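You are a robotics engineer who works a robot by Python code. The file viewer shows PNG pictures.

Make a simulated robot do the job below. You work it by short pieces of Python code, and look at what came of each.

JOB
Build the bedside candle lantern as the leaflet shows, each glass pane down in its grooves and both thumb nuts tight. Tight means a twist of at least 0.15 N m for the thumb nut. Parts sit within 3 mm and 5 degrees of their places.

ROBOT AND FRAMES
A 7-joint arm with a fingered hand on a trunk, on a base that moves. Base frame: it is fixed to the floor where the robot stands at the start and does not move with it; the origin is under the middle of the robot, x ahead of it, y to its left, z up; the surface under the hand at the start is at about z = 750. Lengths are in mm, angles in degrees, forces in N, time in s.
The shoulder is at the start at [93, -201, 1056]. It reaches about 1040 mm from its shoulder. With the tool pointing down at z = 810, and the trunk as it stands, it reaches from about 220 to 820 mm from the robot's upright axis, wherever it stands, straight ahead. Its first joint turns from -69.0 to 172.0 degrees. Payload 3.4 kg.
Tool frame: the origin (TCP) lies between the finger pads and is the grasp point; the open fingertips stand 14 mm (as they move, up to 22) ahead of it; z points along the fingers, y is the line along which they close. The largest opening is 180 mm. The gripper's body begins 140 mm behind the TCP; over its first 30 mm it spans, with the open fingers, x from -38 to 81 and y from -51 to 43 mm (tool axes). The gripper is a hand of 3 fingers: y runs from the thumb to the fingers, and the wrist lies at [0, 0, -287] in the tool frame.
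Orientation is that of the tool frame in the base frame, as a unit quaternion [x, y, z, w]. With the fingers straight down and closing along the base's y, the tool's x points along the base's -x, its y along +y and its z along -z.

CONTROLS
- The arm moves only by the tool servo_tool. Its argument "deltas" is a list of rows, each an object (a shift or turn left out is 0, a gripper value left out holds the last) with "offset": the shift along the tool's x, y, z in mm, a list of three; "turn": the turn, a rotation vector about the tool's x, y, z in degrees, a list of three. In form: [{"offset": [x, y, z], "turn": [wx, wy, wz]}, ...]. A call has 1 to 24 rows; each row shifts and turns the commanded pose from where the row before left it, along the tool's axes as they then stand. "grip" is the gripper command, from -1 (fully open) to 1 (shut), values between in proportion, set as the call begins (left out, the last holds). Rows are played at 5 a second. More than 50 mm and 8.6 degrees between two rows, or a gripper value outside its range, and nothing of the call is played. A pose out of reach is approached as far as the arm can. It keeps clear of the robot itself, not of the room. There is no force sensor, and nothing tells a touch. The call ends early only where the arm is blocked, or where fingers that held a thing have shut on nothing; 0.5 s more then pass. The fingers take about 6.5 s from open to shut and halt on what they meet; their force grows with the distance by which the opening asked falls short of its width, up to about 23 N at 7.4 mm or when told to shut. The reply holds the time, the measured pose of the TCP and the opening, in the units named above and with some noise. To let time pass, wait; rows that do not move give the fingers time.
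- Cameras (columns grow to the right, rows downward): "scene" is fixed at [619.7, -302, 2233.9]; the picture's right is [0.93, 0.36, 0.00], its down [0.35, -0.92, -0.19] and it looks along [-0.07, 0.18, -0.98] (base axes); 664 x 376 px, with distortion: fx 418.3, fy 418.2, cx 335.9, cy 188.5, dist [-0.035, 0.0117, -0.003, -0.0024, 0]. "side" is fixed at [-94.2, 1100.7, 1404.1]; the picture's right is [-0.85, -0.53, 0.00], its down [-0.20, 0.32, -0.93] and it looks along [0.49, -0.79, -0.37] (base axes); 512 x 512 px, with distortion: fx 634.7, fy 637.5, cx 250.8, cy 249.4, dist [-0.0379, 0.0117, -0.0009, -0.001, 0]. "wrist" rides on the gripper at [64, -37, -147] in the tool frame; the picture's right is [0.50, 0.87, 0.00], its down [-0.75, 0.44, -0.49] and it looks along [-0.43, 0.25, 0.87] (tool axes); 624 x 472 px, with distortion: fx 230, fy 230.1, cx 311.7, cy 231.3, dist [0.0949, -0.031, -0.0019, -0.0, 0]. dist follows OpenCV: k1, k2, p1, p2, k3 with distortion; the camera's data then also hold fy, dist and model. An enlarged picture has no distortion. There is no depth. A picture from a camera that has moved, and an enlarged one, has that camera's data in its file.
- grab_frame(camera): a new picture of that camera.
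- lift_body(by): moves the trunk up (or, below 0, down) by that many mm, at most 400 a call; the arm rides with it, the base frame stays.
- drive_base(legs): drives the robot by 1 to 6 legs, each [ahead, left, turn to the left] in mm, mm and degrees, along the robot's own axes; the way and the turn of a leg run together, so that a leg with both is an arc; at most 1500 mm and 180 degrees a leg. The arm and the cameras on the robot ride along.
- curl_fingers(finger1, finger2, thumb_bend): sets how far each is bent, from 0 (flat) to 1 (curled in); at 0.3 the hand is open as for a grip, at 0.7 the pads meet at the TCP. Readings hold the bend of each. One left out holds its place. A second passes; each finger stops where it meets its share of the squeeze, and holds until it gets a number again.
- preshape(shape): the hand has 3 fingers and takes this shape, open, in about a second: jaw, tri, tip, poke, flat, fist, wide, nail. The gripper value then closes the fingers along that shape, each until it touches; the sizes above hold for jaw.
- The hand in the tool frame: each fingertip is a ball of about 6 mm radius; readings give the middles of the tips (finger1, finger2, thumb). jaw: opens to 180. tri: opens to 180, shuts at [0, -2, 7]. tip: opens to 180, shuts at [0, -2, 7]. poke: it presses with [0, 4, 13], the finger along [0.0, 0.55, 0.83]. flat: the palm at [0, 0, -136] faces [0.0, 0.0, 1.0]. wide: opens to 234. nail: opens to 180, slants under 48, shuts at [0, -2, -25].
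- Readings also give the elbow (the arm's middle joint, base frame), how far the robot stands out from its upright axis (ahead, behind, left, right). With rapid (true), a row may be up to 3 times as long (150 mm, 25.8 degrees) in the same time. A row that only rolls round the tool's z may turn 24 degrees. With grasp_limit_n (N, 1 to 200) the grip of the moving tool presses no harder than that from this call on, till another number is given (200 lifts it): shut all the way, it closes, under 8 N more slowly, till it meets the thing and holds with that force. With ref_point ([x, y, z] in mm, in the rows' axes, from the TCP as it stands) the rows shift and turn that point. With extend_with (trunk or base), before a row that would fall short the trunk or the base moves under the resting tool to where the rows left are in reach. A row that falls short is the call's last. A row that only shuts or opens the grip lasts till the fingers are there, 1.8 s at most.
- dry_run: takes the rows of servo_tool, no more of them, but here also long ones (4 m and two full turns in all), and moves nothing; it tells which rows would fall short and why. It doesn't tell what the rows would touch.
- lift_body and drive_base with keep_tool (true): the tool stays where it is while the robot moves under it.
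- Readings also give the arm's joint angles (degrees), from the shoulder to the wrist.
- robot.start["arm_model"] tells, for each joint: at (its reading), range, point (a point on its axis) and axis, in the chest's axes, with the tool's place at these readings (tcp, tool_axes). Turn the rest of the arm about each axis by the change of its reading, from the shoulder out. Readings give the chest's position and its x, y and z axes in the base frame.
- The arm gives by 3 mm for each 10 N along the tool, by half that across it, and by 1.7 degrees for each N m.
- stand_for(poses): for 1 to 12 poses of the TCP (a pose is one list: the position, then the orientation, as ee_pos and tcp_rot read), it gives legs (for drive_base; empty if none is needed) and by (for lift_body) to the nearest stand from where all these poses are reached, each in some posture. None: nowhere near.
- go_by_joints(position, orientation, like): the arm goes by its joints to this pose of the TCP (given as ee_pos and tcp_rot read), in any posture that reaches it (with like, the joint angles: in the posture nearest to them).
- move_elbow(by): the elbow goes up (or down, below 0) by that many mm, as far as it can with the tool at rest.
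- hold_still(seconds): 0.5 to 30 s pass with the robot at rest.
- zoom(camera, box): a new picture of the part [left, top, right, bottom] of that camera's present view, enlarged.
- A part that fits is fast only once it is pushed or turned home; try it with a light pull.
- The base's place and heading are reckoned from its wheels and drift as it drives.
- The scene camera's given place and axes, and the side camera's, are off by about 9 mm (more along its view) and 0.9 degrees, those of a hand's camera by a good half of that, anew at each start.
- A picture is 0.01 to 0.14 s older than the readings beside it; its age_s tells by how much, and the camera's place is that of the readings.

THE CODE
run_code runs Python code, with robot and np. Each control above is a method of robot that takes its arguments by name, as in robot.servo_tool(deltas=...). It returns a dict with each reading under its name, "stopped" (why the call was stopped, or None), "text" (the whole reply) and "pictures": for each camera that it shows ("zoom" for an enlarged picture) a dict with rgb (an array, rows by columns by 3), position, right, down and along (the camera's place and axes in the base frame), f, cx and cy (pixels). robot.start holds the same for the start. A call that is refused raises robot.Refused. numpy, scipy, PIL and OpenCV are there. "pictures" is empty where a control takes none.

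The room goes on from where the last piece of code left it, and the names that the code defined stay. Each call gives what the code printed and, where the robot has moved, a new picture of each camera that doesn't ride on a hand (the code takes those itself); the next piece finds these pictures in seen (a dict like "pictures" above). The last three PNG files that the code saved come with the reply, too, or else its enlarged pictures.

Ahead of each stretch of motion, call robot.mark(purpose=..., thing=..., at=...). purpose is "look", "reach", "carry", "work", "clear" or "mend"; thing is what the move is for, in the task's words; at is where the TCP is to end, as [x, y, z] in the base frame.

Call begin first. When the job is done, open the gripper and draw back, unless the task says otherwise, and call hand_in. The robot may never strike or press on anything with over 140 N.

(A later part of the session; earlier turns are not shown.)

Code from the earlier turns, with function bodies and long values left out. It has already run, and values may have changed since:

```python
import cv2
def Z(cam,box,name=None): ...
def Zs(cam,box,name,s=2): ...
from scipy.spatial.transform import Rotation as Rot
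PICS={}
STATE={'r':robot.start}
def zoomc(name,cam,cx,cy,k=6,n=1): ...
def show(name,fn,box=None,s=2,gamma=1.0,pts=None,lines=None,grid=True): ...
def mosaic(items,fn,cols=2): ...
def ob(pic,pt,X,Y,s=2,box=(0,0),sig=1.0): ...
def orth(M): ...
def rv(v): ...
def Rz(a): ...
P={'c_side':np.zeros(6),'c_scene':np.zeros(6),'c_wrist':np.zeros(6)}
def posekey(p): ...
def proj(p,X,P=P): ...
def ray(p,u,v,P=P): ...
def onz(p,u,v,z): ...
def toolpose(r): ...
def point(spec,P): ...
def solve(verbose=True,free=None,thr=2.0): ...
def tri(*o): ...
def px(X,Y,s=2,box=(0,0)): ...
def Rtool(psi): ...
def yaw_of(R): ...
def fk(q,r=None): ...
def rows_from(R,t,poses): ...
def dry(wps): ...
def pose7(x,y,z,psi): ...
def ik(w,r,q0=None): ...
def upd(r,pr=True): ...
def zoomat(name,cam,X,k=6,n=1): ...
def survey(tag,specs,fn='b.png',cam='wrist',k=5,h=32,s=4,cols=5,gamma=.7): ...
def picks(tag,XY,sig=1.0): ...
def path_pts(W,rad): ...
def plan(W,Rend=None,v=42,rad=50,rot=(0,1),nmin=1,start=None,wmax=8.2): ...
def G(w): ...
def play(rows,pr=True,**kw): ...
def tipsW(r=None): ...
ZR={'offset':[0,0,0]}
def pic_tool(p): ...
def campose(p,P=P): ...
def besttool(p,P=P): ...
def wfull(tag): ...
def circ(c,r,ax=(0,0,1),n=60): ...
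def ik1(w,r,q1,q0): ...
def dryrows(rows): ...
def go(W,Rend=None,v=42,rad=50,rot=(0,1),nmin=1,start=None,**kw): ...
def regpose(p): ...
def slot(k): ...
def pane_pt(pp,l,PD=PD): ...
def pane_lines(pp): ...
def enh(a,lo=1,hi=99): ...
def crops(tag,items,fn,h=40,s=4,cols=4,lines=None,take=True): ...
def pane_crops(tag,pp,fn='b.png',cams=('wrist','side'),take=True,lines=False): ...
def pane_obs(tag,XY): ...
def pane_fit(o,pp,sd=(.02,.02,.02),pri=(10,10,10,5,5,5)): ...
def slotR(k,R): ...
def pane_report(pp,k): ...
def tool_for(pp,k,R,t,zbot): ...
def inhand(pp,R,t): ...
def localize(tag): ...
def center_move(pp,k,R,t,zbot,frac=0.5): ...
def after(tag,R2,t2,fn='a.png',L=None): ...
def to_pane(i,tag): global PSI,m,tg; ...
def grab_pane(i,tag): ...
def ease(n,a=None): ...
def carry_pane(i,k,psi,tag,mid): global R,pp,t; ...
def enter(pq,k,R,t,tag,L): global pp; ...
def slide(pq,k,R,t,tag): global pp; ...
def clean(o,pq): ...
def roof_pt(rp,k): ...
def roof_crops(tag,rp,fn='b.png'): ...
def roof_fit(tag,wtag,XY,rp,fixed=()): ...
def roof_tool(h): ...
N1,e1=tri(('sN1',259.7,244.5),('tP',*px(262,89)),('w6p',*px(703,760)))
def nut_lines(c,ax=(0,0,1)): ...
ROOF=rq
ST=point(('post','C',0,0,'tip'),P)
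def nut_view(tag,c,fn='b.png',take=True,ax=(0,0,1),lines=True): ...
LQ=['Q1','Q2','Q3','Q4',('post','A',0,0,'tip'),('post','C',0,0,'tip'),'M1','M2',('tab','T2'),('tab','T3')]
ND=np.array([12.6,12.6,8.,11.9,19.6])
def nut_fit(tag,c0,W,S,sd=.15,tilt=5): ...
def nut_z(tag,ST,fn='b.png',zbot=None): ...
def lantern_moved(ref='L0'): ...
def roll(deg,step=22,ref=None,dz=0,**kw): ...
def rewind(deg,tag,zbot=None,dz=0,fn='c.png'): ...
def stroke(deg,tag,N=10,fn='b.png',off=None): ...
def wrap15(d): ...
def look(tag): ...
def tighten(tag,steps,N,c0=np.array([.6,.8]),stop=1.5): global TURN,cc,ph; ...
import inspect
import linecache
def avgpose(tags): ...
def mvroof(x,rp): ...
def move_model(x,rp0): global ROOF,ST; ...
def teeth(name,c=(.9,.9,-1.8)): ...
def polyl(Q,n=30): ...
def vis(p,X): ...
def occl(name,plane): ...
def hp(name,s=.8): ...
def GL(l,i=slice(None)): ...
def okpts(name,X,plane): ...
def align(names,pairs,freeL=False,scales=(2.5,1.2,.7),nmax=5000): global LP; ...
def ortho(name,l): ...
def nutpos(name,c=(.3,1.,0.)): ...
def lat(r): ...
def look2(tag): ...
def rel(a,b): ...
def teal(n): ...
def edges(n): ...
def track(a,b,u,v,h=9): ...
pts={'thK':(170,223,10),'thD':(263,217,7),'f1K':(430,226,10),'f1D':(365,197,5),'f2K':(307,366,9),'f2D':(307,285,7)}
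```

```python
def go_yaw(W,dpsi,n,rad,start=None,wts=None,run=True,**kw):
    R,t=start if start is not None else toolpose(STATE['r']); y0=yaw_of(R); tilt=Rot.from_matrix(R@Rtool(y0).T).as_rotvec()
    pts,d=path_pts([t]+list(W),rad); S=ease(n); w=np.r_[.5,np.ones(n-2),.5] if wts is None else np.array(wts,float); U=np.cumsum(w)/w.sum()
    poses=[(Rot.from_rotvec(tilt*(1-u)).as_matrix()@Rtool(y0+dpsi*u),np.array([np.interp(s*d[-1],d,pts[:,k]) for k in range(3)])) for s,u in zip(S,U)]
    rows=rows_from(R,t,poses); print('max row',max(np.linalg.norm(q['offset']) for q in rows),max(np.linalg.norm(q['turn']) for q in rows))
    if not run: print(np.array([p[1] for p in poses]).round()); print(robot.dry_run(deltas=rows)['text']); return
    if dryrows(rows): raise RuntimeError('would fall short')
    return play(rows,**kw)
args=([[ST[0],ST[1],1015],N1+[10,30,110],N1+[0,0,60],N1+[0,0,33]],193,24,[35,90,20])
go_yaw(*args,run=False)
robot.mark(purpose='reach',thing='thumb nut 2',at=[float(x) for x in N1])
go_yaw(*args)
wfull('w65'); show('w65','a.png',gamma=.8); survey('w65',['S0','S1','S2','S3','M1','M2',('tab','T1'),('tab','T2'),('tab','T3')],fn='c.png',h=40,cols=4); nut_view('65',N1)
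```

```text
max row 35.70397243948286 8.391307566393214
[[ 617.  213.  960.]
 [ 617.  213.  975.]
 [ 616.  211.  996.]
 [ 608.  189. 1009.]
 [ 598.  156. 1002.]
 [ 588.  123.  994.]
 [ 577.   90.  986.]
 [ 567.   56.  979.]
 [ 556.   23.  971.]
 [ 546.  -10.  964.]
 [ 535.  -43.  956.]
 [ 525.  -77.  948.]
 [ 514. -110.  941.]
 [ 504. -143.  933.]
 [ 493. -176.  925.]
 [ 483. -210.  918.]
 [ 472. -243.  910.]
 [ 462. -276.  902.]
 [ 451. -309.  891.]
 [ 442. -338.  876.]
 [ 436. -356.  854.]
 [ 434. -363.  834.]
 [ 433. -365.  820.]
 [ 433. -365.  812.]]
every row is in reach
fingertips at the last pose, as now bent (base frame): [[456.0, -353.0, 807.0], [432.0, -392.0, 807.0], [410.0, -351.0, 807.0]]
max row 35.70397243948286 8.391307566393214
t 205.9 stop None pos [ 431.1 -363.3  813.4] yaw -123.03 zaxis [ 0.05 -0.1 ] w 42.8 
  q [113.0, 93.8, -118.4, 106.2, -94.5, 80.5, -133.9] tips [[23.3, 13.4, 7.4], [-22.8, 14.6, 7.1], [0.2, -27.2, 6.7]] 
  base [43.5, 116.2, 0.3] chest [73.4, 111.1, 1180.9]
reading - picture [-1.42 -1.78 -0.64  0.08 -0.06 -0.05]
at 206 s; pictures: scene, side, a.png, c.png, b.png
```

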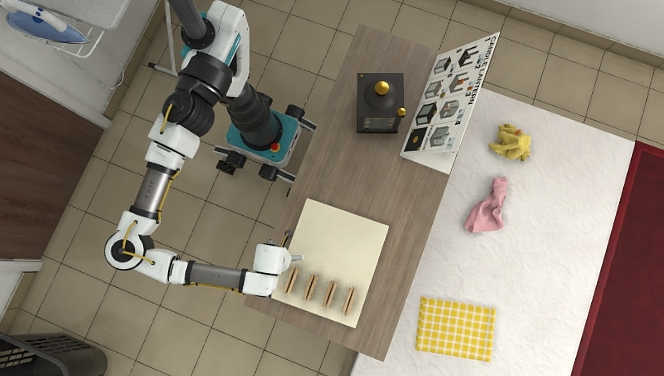

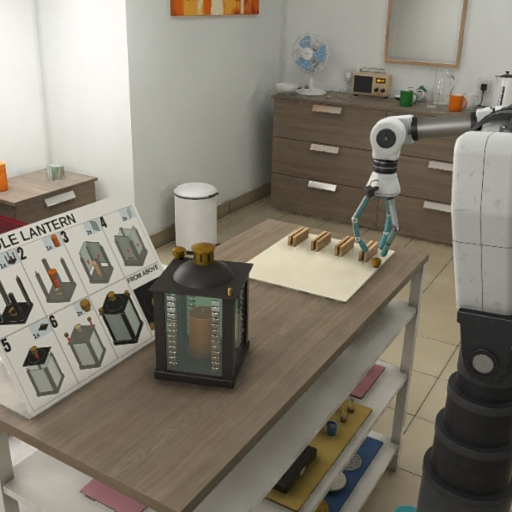

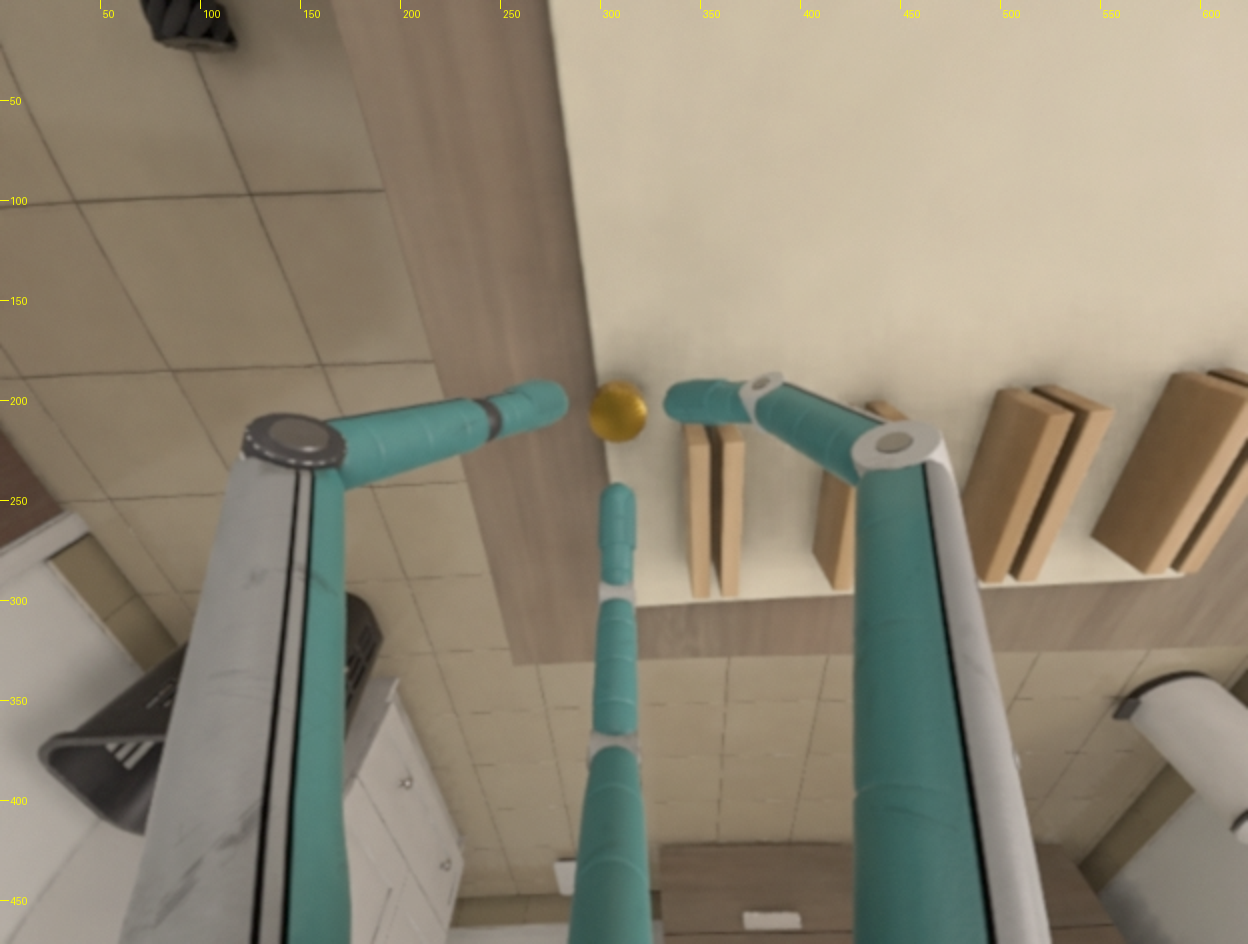

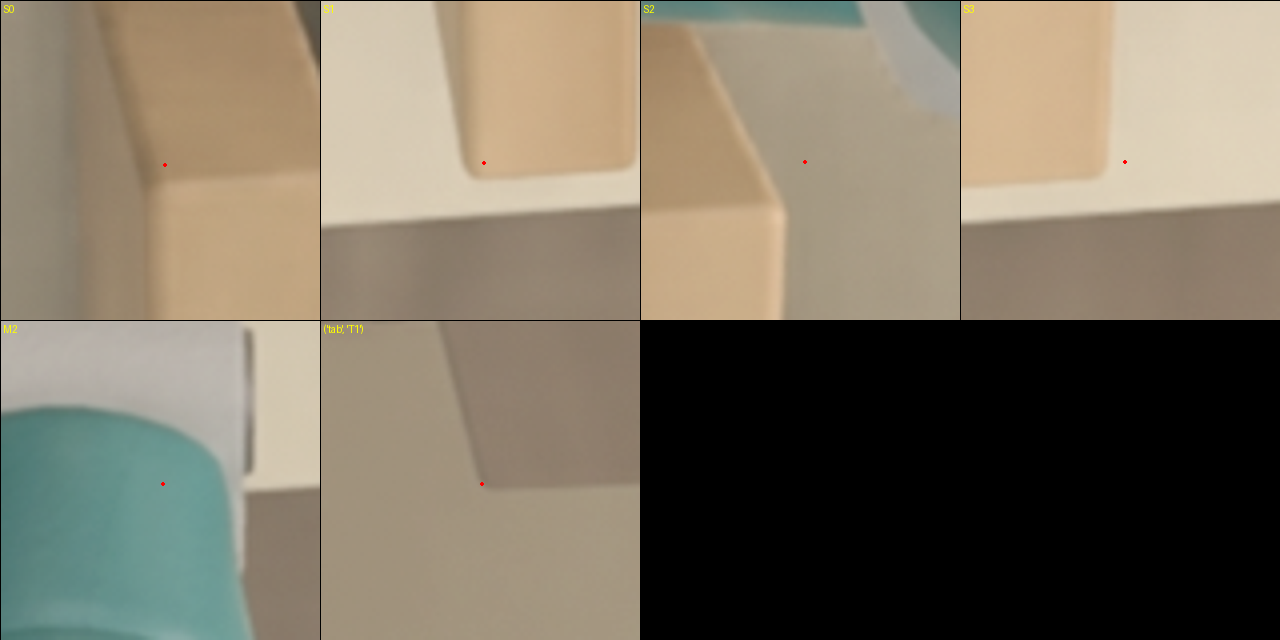

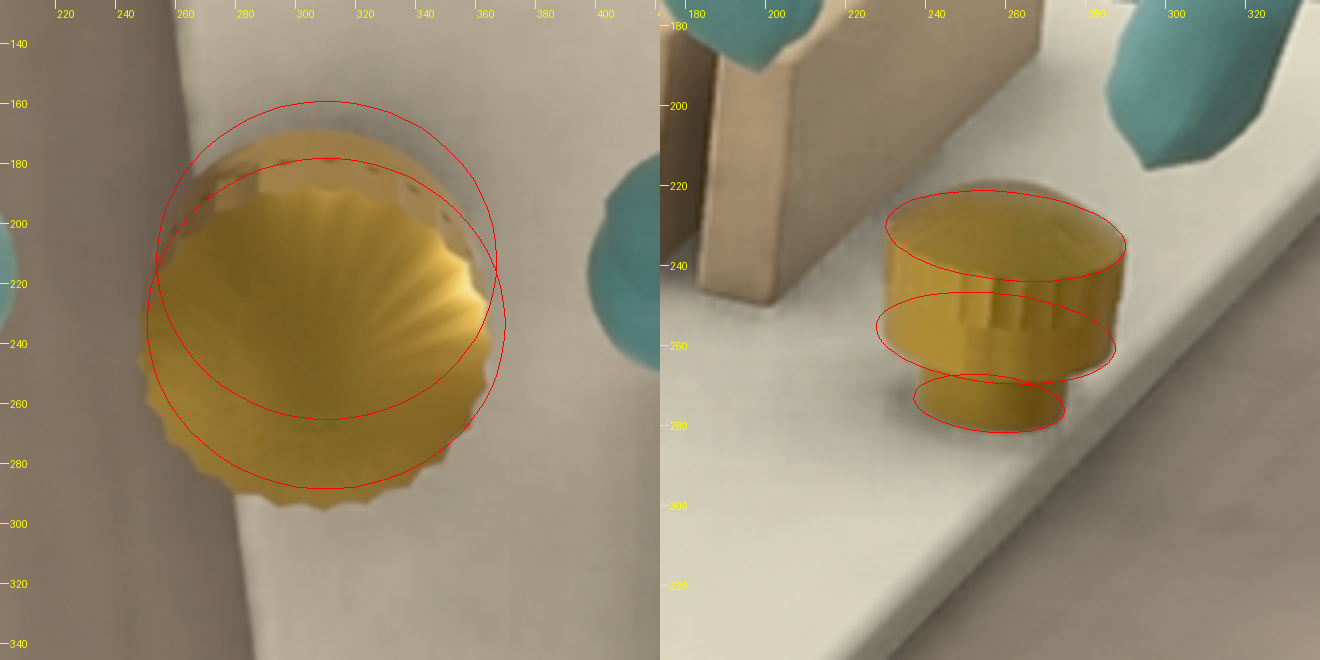

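```python
picks('w65',[(153,186),(476,178),(784,207),(1106,178),(484,490)])
R,t=localize('w65'); c=R.T@(N1-t); print(t,c); print(teeth('wn65',c),nutpos('wn65',c))
```

```text
loc [-0.3   1.07  0.58  0.03  0.   -0.  ] res [-0.3  2.8 -1.1  0.1  0.6 -2.9  0.8 -0.1 -0.1  0. ]
[ 432.22 -360.45  814.62] [-3.37  3.14 35.82]
(np.float64(-2.6981156665393367), np.float64(0.21007016621249175), array([-3.8 ,  2.68]), np.float64(12.34871054429487)) (np.float64(-2.6981156665393367), array([-4.8 ,  3.26, 38.51]))
at 206 s; pictures: none, as the robot has not moved
```

```python
off=np.array([-3.95,1.55,36.])
play([{'offset':[float(off[0]*a),float(off[1]*a),float(off[2]*b)]} for a,b in((.5,.22),(.4,.33),(.1,.29),(0,.16))])
look2('66'); nut_view('66',N1)
```

```text
t 207.2 stop None pos [ 432.  -370.5  777.7] yaw -123.03 zaxis [ 0.05 -0.1 ] w 42.8 
  q [109.4, 92.7, -120.5, 104.2, -95.2, 74.8, -134.5] tips [[23.3, 13.4, 7.4], [-22.8, 14.6, 7.1], [0.2, -27.2, 6.7]] 
  base [43.5, 116.2, 0.3] chest [73.4, 111.1, 1180.9]
66 phase -2.73 c [0.62 0.82 2.81] yaw -123.03 -123.15 q7 -134.5 w 42.8 lat [-0.05 -1.24  0.2 ] age 0.121 None
at 207 s; pictures: scene, side, b.png
```

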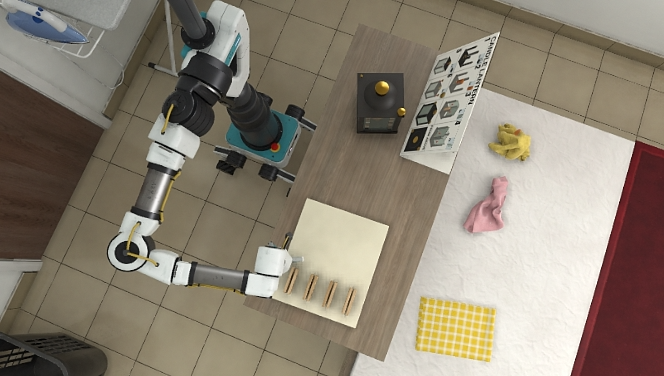

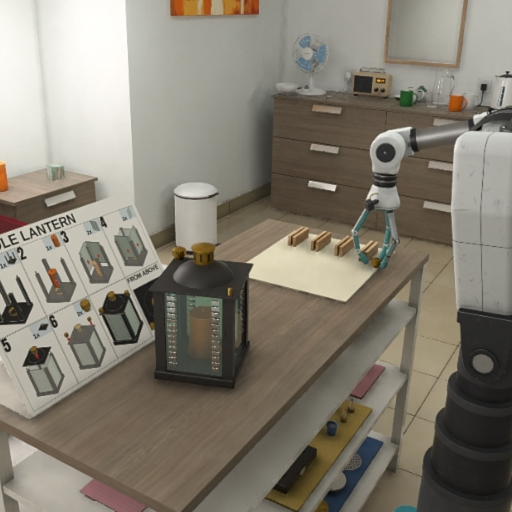

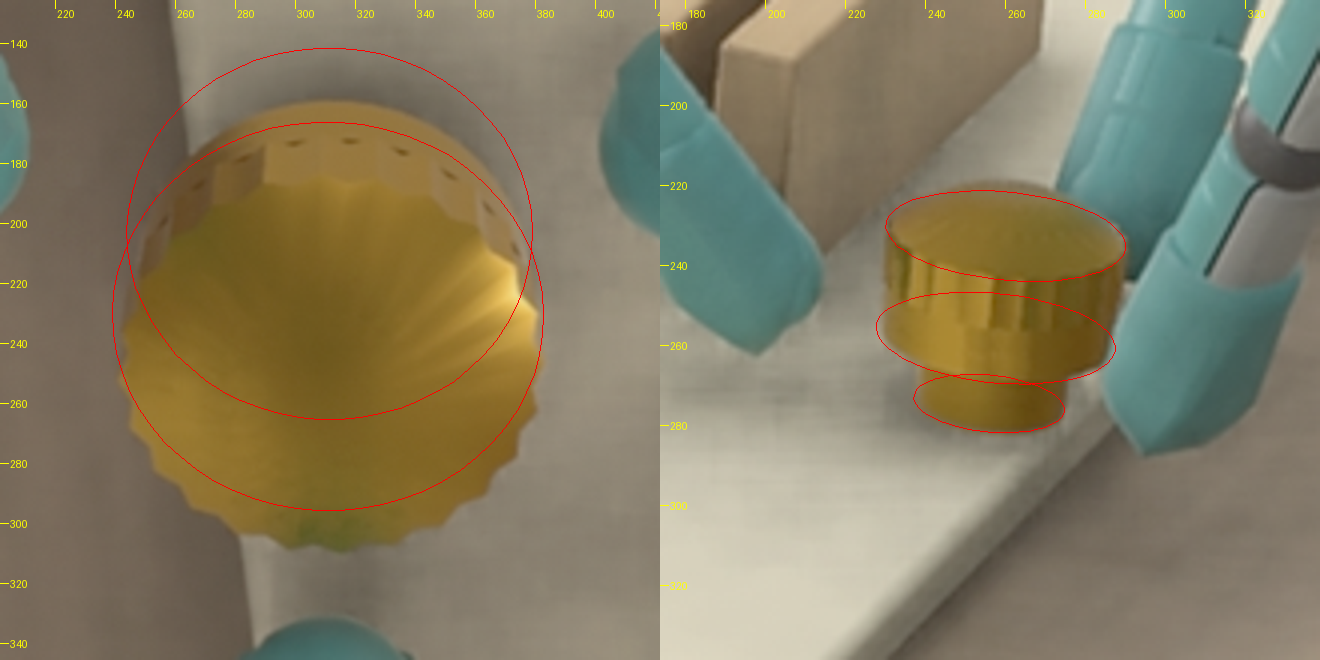

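```python
play([{'offset':[1.,-.6,.7]},ZR,ZR,ZR,ZR],grip=1,grasp_limit_n=11)
look2('67'); nut_view('67',N1,lines=False)
STC=ST.copy(); STA=point(('post','A',0,0,'tip'),P); print(STA)
crops('q67',[(c_,k,X) for c_ in('side','scene') for k,X in(('A',STA),('R2',roof_pt(ROOF,'R2')),('R4',roof_pt(ROOF,'R4')))],'a.png',h=30,s=5,cols=3)
```

```text
t 208.6 stop None pos [ 430.3 -369.3  778. ] yaw -123.03 zaxis [ 0.05 -0.1 ] w 24.9 
  q [109.3, 92.5, -120.6, 104.2, -95.2, 74.6, -134.4] tips [[14.4, 7.7, 6.6], [-13.5, 8.3, 7.8], [0.5, -16.9, 6.2]] 
  base [43.5, 116.2, 0.3] chest [73.5, 111.0, 1180.9]
67 phase -3.07 c [ 0.2  -0.26 -1.11] yaw -123.03 -123.06 q7 -134.4 w 24.9 lat [-0.53 -0.44  0.5 ] age 0.091 None
[450.76 287.48 946.57]
at 209 s; pictures: scene, side, b.png, a.png
```

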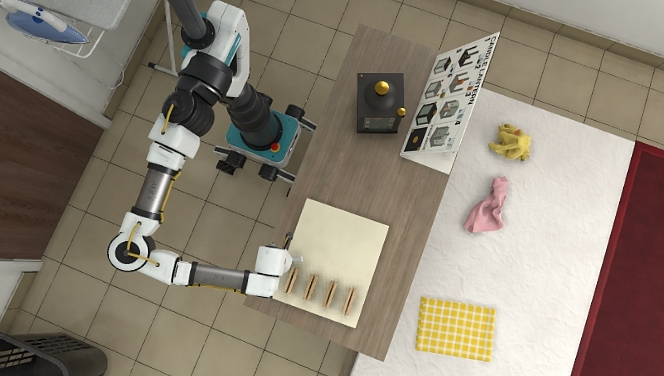

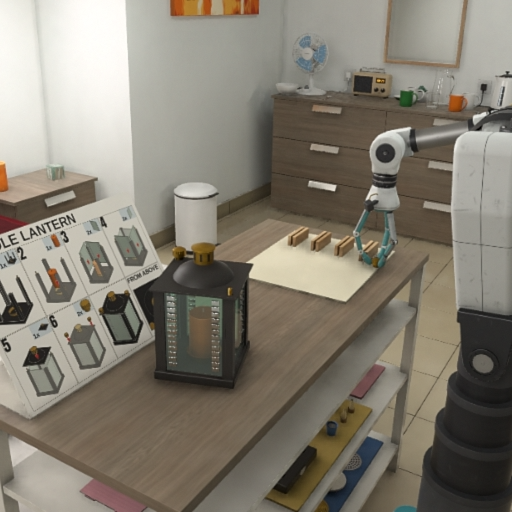

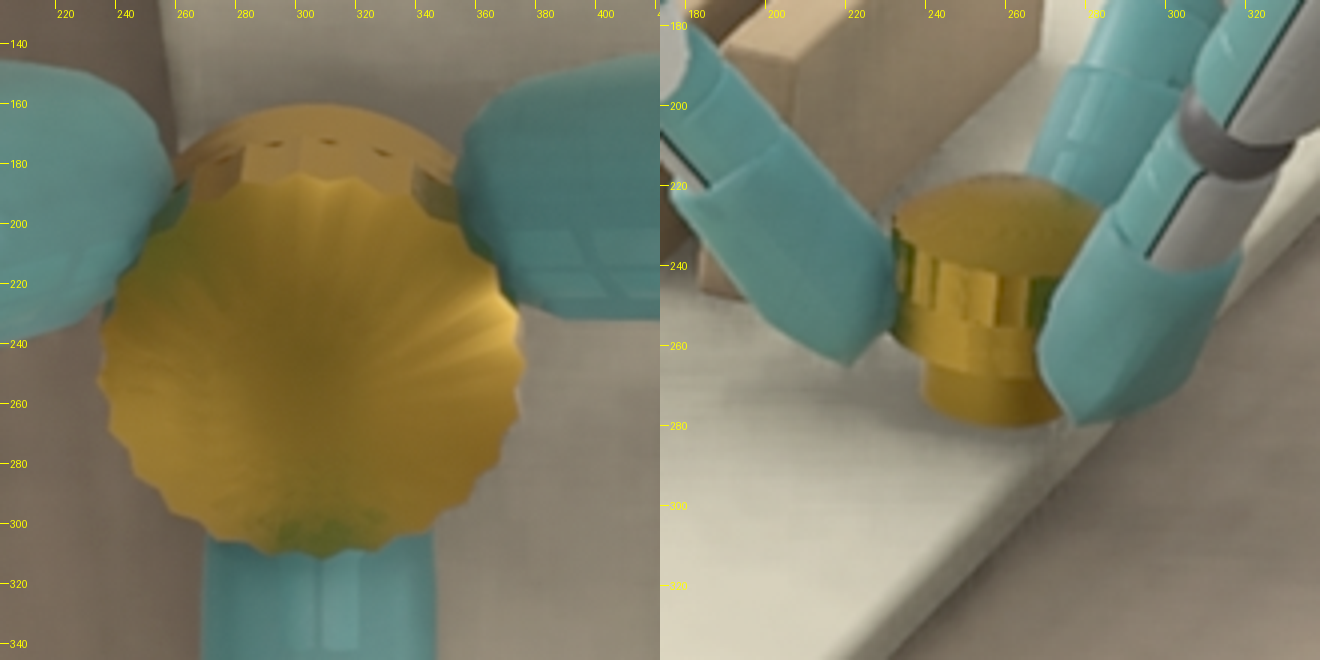

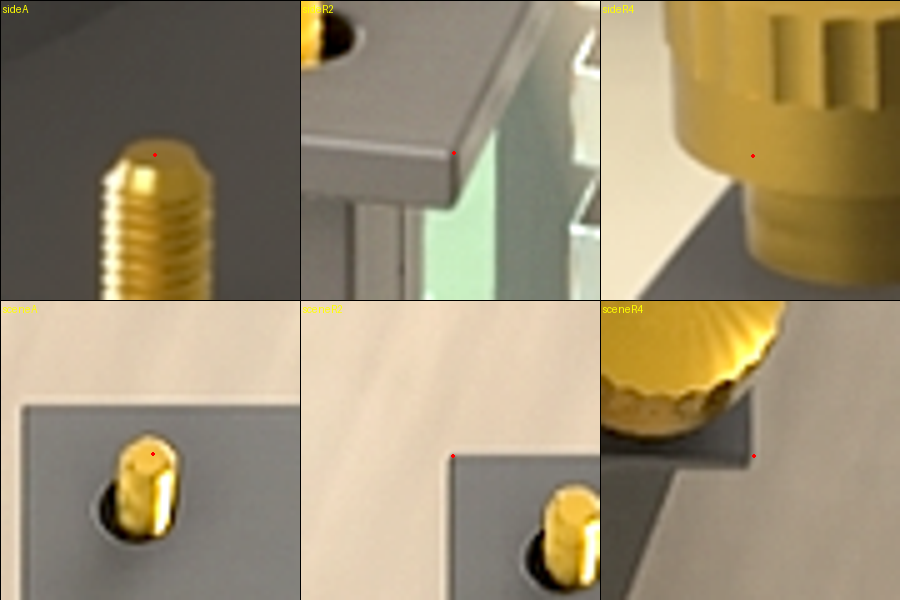

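```python
STA=STA+[-.3,-.15,0]; ST=STA; t2=ST+[0,0,30]
Rg=Rtool(236.95); tg=N1-Rg@np.array([.3,.5,-.3])
args=([tg+[-3,10,130],ST+[-12,-90,80],t2+[0,0,16],t2],93,22,[90,60,10],(Rg,tg),[.2,.6]+[1]*18+[.6,.2])
go_yaw(*args,run=False)
robot.mark(purpose='carry',thing='thumb nut 2',at=[float(ST[0]),float(ST[1]),float(ST[2]+10)])
go_yaw(*args)
look2('68'); show('w68','a.png',gamma=.7); survey('w68',LQ,fn='c.png',h=40,cols=4); R,t=besttool('w68'); nut_view('68',t+[0,0,1.2])
```

```text
max row 43.21610790293904 4.744897959183692
[[ 432. -364.  788.]
 [ 432. -363.  806.]
 [ 431. -360.  832.]
 [ 431. -351.  865.]
 [ 430. -327.  899.]
 [ 431. -289.  921.]
 [ 431. -248.  931.]
 [ 432. -205.  941.]
 [ 433. -163.  950.]
 [ 433. -121.  959.]
 [ 434.  -79.  968.]
 [ 435.  -36.  977.]
 [ 435.    6.  986.]
 [ 436.   48.  995.]
 [ 437.   90. 1004.]
 [ 437.  133. 1013.]
 [ 439.  175. 1019.]
 [ 442.  217. 1017.]
 [ 446.  250. 1007.]
 [ 449.  275.  997.]
 [ 450.  287.  986.]
 [ 450.  287.  977.]]
every row is in reach
fingertips at the last pose, as now bent (base frame): [[438.0, 299.0, 966.0], [462.0, 285.0, 965.0], [438.0, 271.0, 966.0]]
max row 43.21610790293904 4.744897959183692
t 214.2 stop None pos [446.1 283.8 971.8] yaw -29.80 zaxis [0.03 0.11] w 22.7 
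  q [113.1, 2.8, -97.7, 92.1, -72.2, 82.8, -153.1] tips [[12.3, 7.6, 6.9], [-13.5, 8.3, 7.8], [0.8, -15.3, 6.1]] 
  base [43.5, 116.2, 0.3] chest [74.3, 116.7, 1179.7]
68 phase -4.48 c [-0.23  0.1  -1.91] yaw -29.80 -29.86 q7 -153.1 w 22.7 lat [ 0.43 -0.44  0.8 ] age 0.121 None
at 214 s; pictures: scene, side, a.png, c.png, b.png
```

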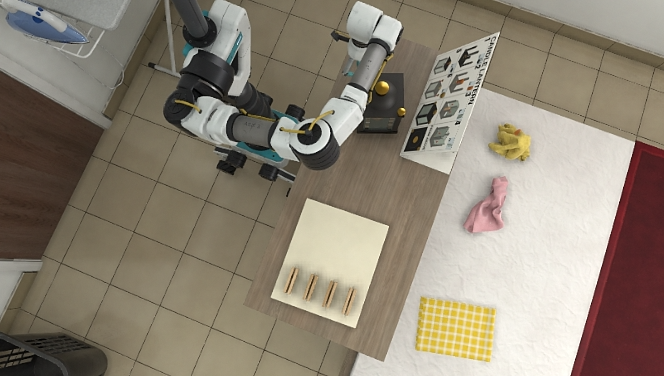

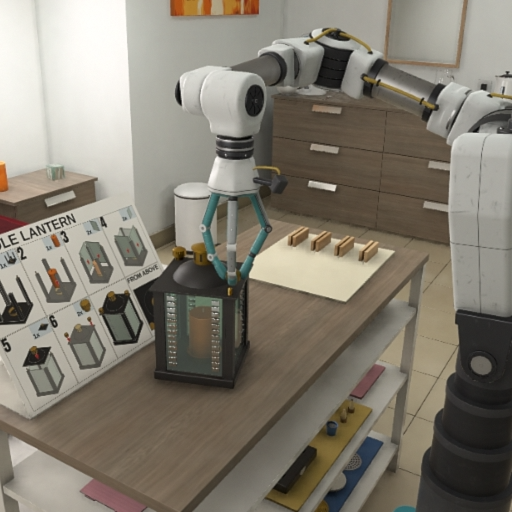

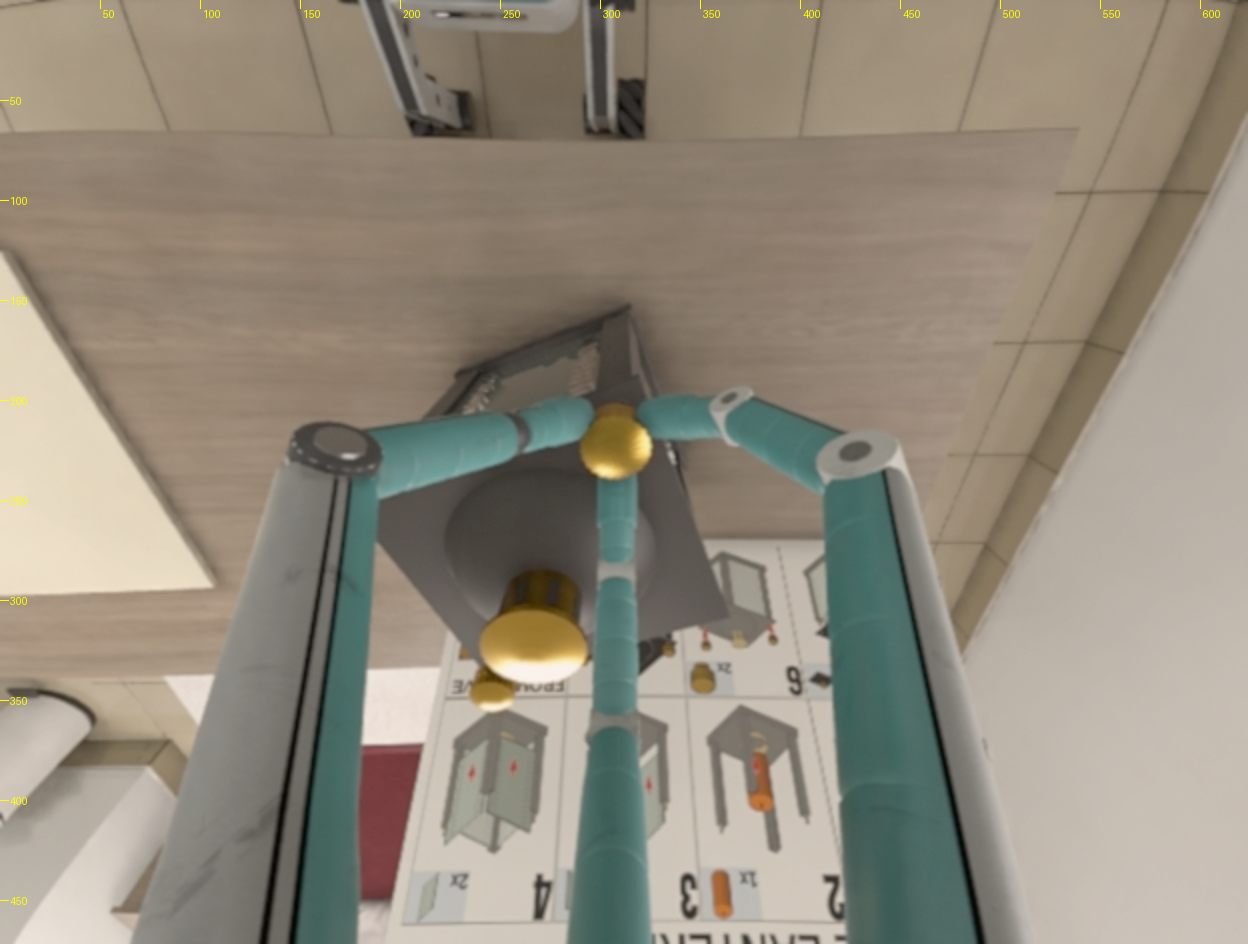

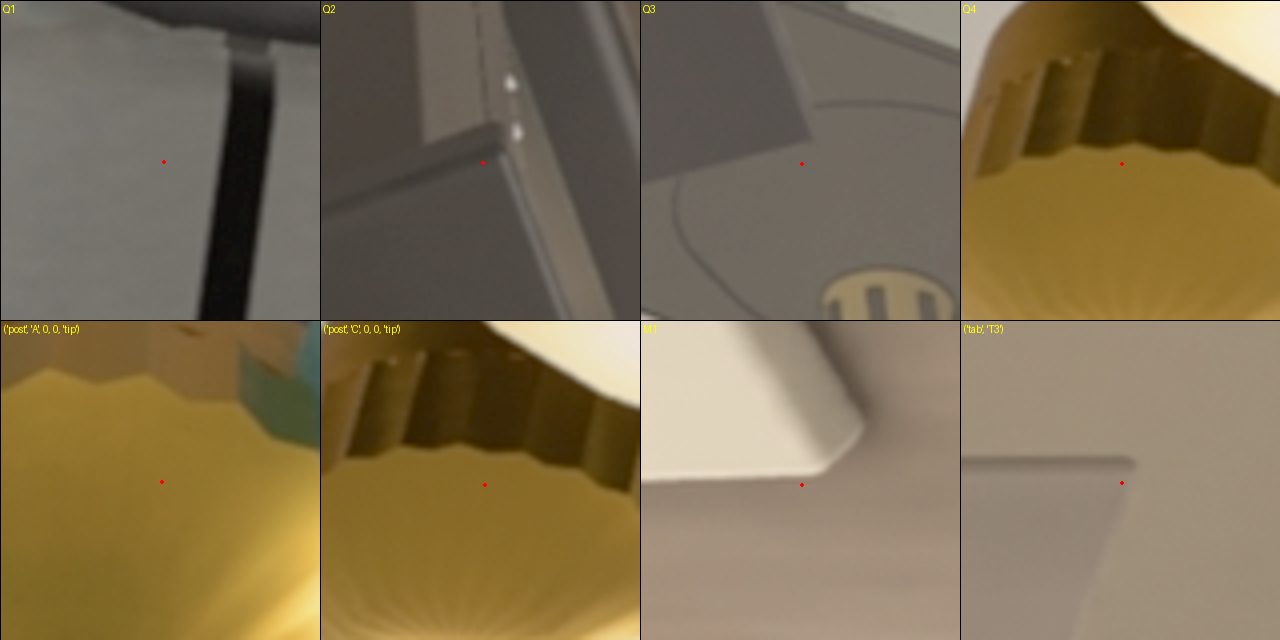

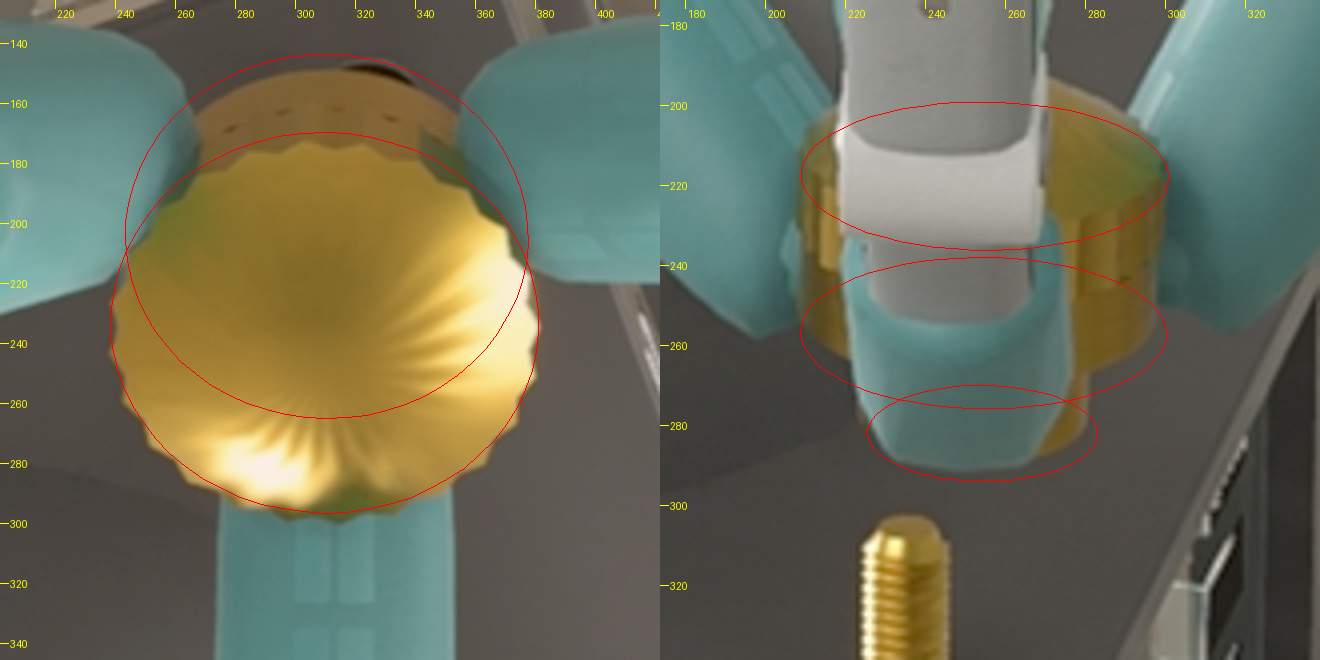

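```python
picks('w68',[(501,154),(811,139),(821,474),(1137,466)])
R,t=localize('w68'); print(t,yaw_of(R),ND); a_,cn=nutpos('y68'); print(t+R@cn)
rimpts=[tuple((proj('wn68',t+R@(cn+ND[0]*np.array([np.cos(a),np.sin(a),0])))-[202,126]+.5)*3-.5) for a in np.arange(0,6.28,.63)]
cN,ax=nut_fit('68',t+R@cn,[rimpts,[(220,103),(265,80),(325,69),(385,78),(432,102)]],[[(1163,176),(797,178),(1115,211)],[(1130,346),(1095,367),(815,335),(845,359)],[(1087,418),(1070,441),(1045,453)]])
foot=cN-ax*ND[4]; print('rim',cN,'foot-ST',foot-ST,'tilt',np.degrees(ax[:2]),'in tool',R.T@(cN-t))
def nut_lines(c,ax=(0,0,1)):
    ax=np.array(ax,float); return [circ(c,ND[0],ax),circ(c-ax*ND[3],ND[1],ax),circ(c-ax*ND[4],ND[2],ax)]
nut_view('68',cN,take=False,ax=ax)
```

```text
loc [-0.   -1.36  0.33 -0.05 -0.12 -0.02] res [-0.2 -0.5  0.6  1.4  0.1 -0.7 -0.6 -0.1]
[446.38 283.7  972.95] -29.872690019784184 [12.72 12.5   8.03 11.85 19.7 ]
[446.63 283.67 974.86]
res [ 0.3 -0.4 -0.9 -0.9 -0.6 -0.4 -0.2  0.1  0.5  0.6 -0.8  0.5  1.5  1.1 -0.6  0.3  2.2  0.  -2.3 -0.3 -1.1  0.3 -1.3 -0.8 -0.2  0.8 -1.  -2.2 -2.  -1.   0.
  0. ] 
 dims [12.84 12.34  7.71 11.56 19.55] tilt [0.21 0.23] sd [0.07 0.06 0.11 0.69 0.46]
rim [447.06 283.71 974.23] foot-ST [-3.47 -3.55  7.96] tilt [ 0.23 -0.21] in tool [-0.59  0.35 -1.27]
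at 214 s; pictures: b.png
```

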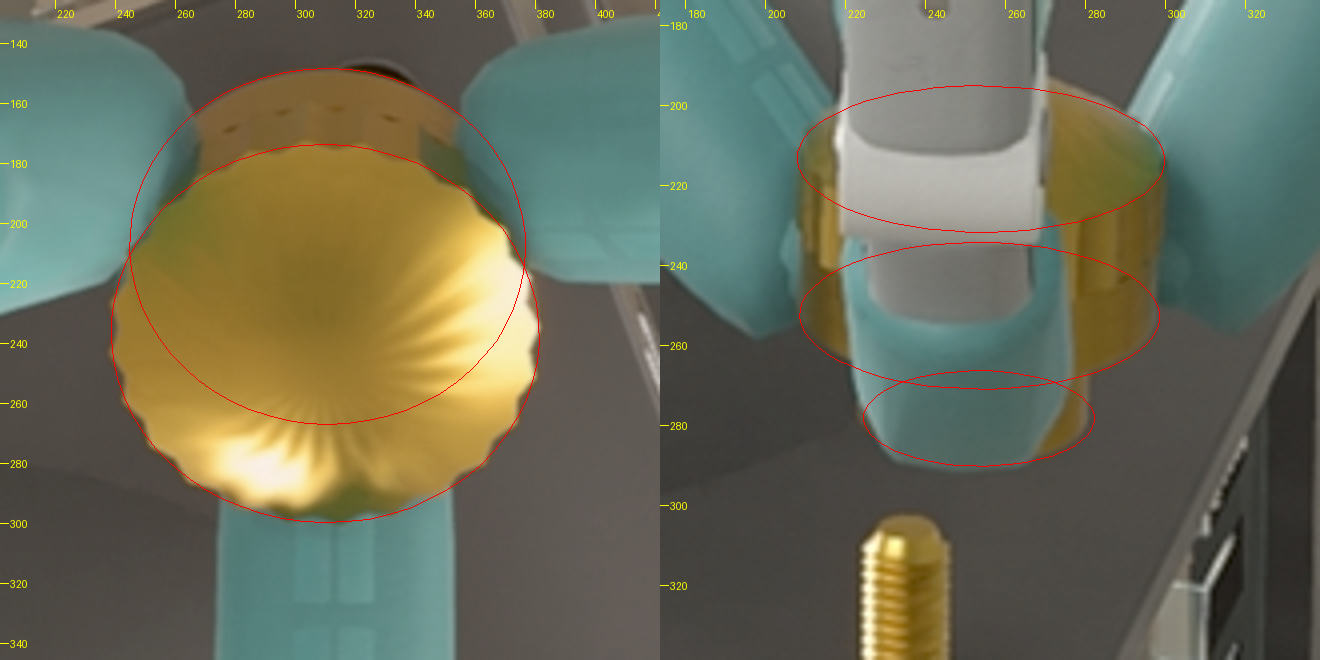

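```python
off=R.T@np.array([3.55,3.55,-5.8])
play([{'offset':[float(off[0]*a),float(off[1]*a),float(off[2]*b)]} for a,b in((.6,.4),(.4,.6))]+[ZR])
look2('69'); k=posekey(PICS['w69']); P[k][:3]=t+R@off-pic_tool(PICS['w69'])[1]; P[k][3:]=np.degrees(Rot.from_matrix(R@pic_tool(PICS['w69'])[0].T).as_rotvec())
rel('w68','w69'); CIN=R.T@(cN-t); R2,t2=besttool('w69'); cN2=t2+R2@CIN; print('foot-ST',cN2-[0,0,19.7]-ST)
survey('w69',['Q2','Q3','M1',('tab','T3')],fn='c.png',h=40,cols=4); nut_view('69',cN2)
```

```text
t 215.3 stop None pos [451.4 289.1 965.3] yaw -29.80 zaxis [0.03 0.11] w 23.3 
  q [112.5, 2.1, -98.1, 91.1, -72.6, 82.6, -153.5] tips [[13.5, 8.6, 5.6], [-13.9, 8.7, 7.3], [0.8, -15.3, 6.1]] 
  base [43.5, 116.2, 0.3] chest [74.3, 116.8, 1179.7]
69 phase -2.74 c [-1.    0.22 -1.44] yaw -29.80 -29.93 q7 -153.5 w 23.3 lat [ 0.7  -0.58  0.8 ] age 0.091 None
rms 0.5266334364101206 [-9.  0. 20.] [(8000, 8000)]
w68 w69 turn [0.057, 0.062, 0.017] shift [-0.92  5.41  6.31]
foot-ST [0.13 0.62 1.67]
at 215 s; pictures: scene, side, c.png, b.png
```

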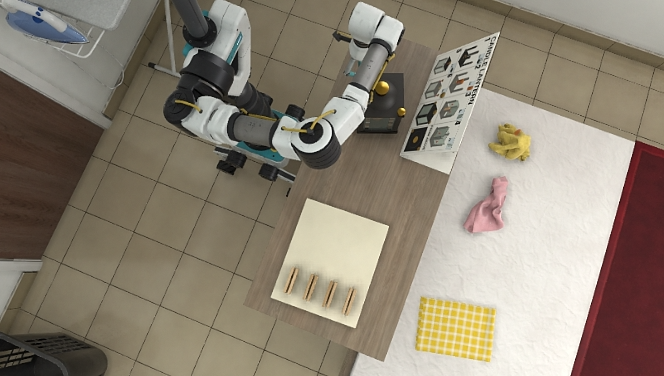

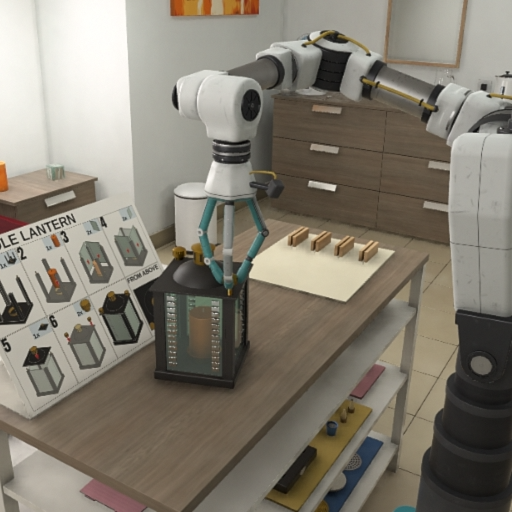

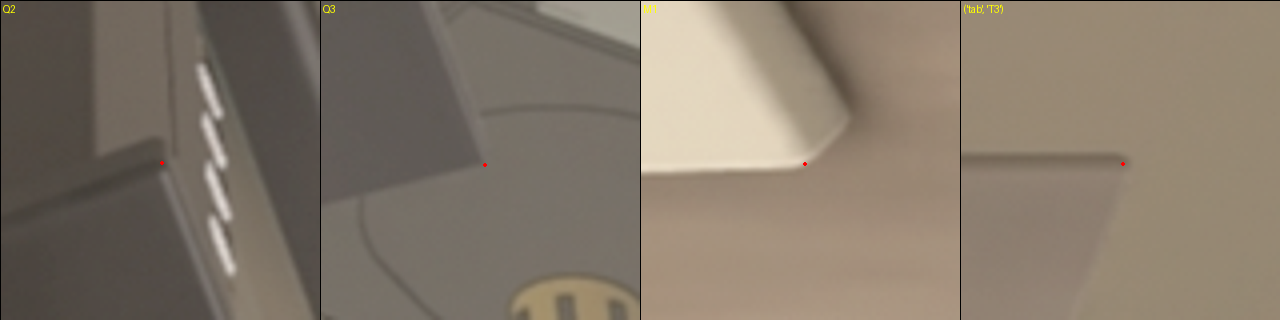

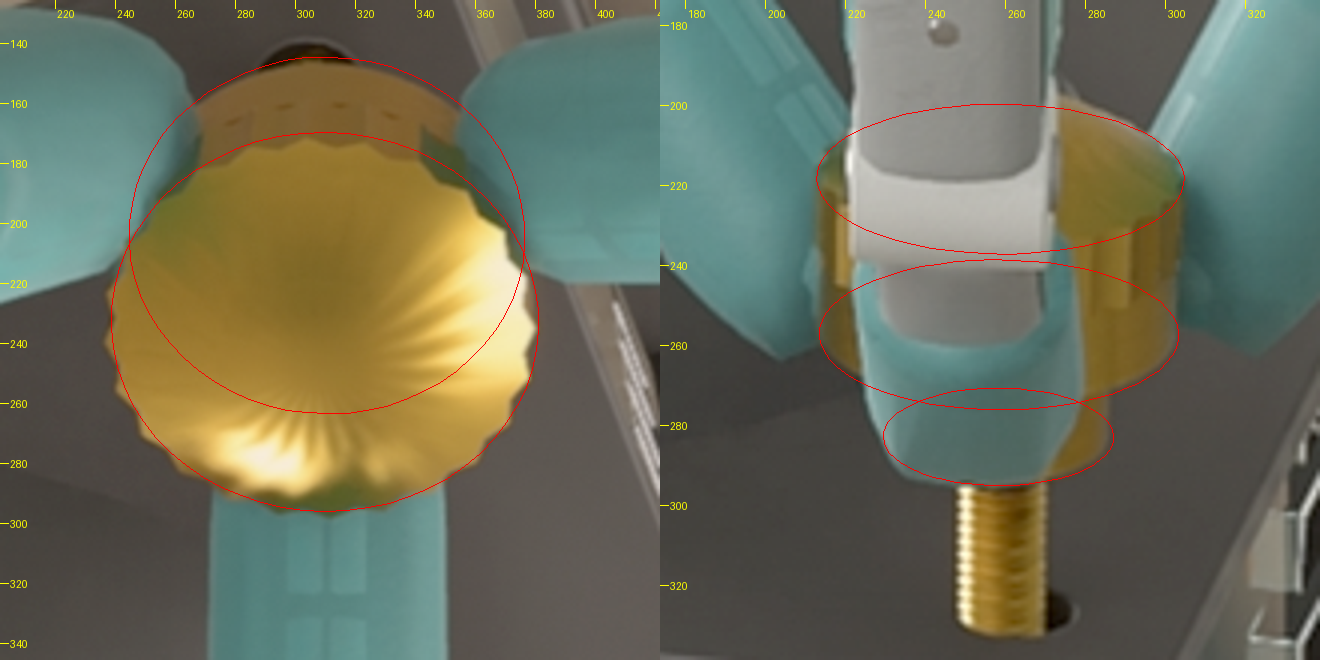

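```python
def follow(a,b,off=(0,0,0),turn=0):
    Ra,ta=besttool('w'+a); k=posekey(PICS['w'+b]); Rp,tp=pic_tool(PICS['w'+b])
    P[k][:3]=ta+Ra@np.array(off,float)-tp; P[k][3:]=np.degrees(Rot.from_matrix(Ra@Rz(turn)@Rp.T).as_rotvec()); rel('w'+a,'w'+b)
    Rb,tb=besttool('w'+b); f=tb+Rb@(nutpos('y'+b)[1]+[0,0,.3])-[0,0,19.7]-ST; print('foot-ST',f); return f
o1=R2.T@np.array([-.4,-.5,-5.2])
play([{'offset':[float(o1[0]),float(o1[1]),.8]},{'offset':[0,0,2.]},{'offset':[0,0,2.4]}])
look2('70'); f=follow('69','70',o1)
if f[2]<-2.2:
    dz=f[2]+7.7+1.2; play([{'offset':[0,0,float(dz/2)]}]*2); look2('71'); f=follow('70','71',[0,0,dz])
nut_z('71',ST,'b.png',f[2]); lantern_moved()
```

```text
t 216.3 stop None pos [449.9 287.  961.2] yaw -29.80 zaxis [0.03 0.11] w 23.4 
  q [112.1, 2.3, -98.4, 91.5, -73.1, 82.2, -153.3] tips [[13.5, 8.6, 5.6], [-13.9, 8.7, 7.3], [0.8, -15.3, 6.1]] 
  base [43.5, 116.2, 0.3] chest [74.3, 116.7, 1179.7]
70 phase -3.58 c [-0.84  0.38 -1.61] yaw -29.80 -30.00 q7 -153.3 w 23.4 lat [ 0.7  -0.58  0.8 ] age 0.12 None
rms 0.5027800948524852 [-9.  0. 20.] [(8000, 8000)]
w69 w70 turn [-0.008, 0.002, -0.011] shift [-0.63 -1.75  4.7 ]
foot-ST [ 0.04 -1.29 -3.  ]
t 217.0 stop None pos [450.3 287.1 956.5] yaw -29.80 zaxis [0.03 0.11] w 23.3 
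  q [111.7, 2.1, -98.6, 91.5, -73.5, 81.9, -153.2] tips [[13.5, 8.6, 5.6], [-13.9, 8.7, 7.3], [0.8, -15.3, 6.1]] 
  base [43.5, 116.2, 0.3] chest [74.4, 116.8, 1179.7]
71 phase -3.76 c [-0.88  0.5  -1.56] yaw -29.80 -29.98 q7 -153.2 w 23.3 lat [ 0.7  -0.58  0.8 ] age 0.112 None
rms 0.515835819864787 [-9.  0. 20.] [(8000, 8000)]
w70 w71 turn [0.021, 0.03, 0.013] shift [0.41 0.5  4.15]
foot-ST [ 0.04 -0.56 -7.19]
lantern foot shift (mm right, mm down, match) [[0.0, 0.0, 1.0], [0.0, 0.0, 1.0], [0.0, 0.0, 1.0]]
at 217 s; pictures: scene, side, b.png
```

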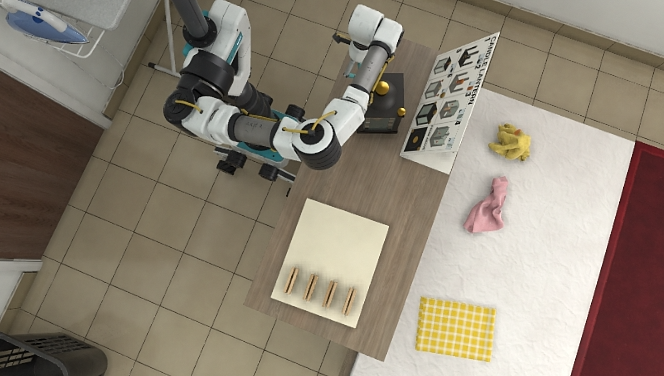

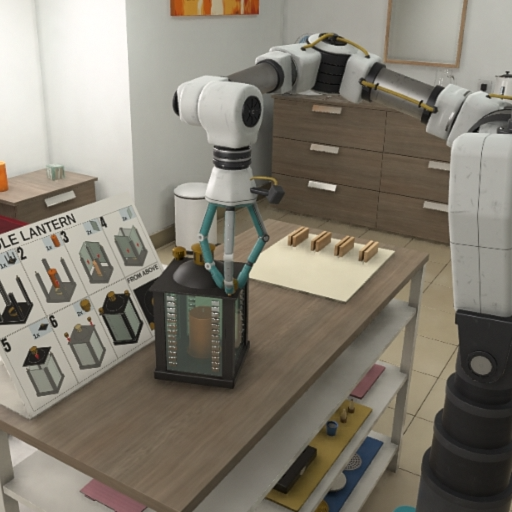

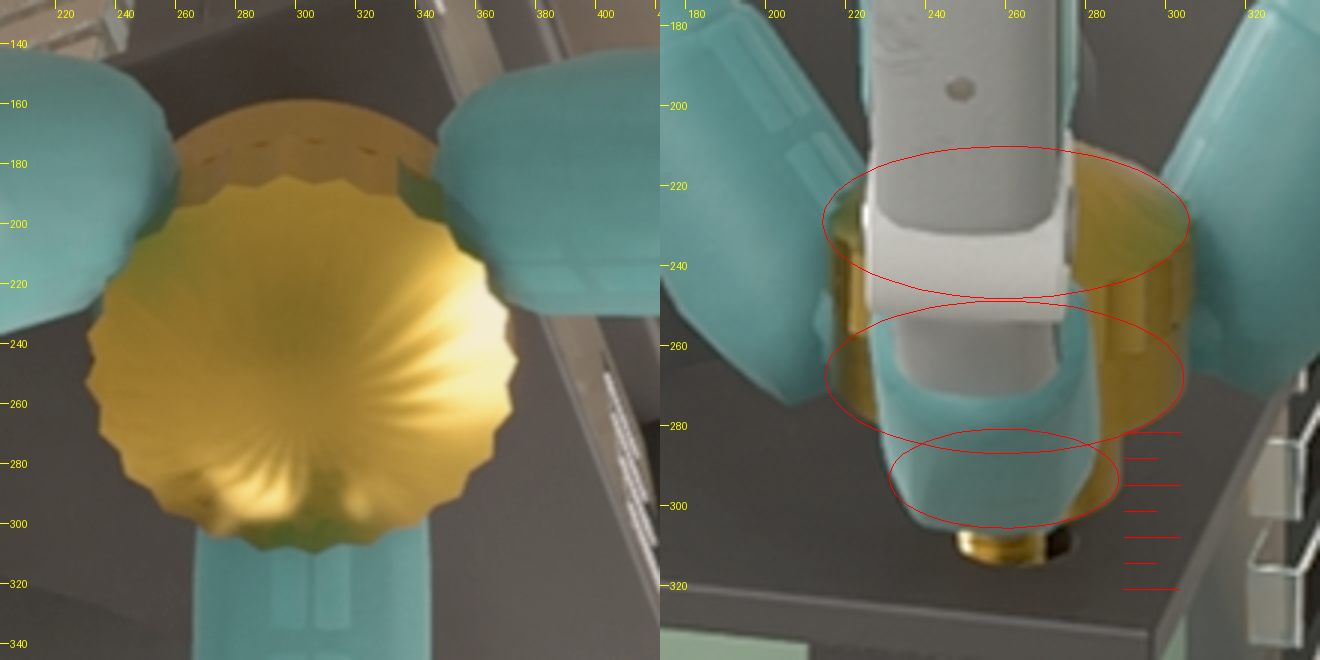

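```python
robot.mark(purpose='work',thing='thumb nut 2',at=[float(ST[0]),float(ST[1]),float(ST[2]+7)])
TURN=0
r=roll(324,20.5,ref=[-.3,.1,0],dz=.9); TURN+=324
look2('72'); nut_z('72',ST,'b.png',-8.2); lantern_moved(); print([l for l in r['text'].split('\n') if 'allow' in l or 'reach' in l])
```

```text
t 220.7 stop None pos [449.1 288.1 956. ] yaw 6.07 zaxis [-0.1  -0.35] w 22.6 
  q [143.5, -10.1, -133.7, 96.4, -30.2, 51.3, 146.5] tips [[11.5, 9.0, 6.9], [-13.9, 8.7, 7.3], [0.8, -15.3, 6.1]] 
  base [43.6, 116.2, 0.3] chest [74.1, 117.6, 1179.4]
72 phase -3.92 c [-1.33  0.43 -2.37] yaw 6.07 6.08 q7 146.5 w 22.6 lat [ 2.04 -0.58  0.8 ] age 0.121 None
lantern foot shift (mm right, mm down, match) [[0.0, 0.0, 1.0], [0.0, 0.0, 0.99], [0.0, 0.0, 1.0]]
["joints allow a turn about the tool's z of: [50.0, -340.0]"]
at 221 s; pictures: scene, side, b.png
```

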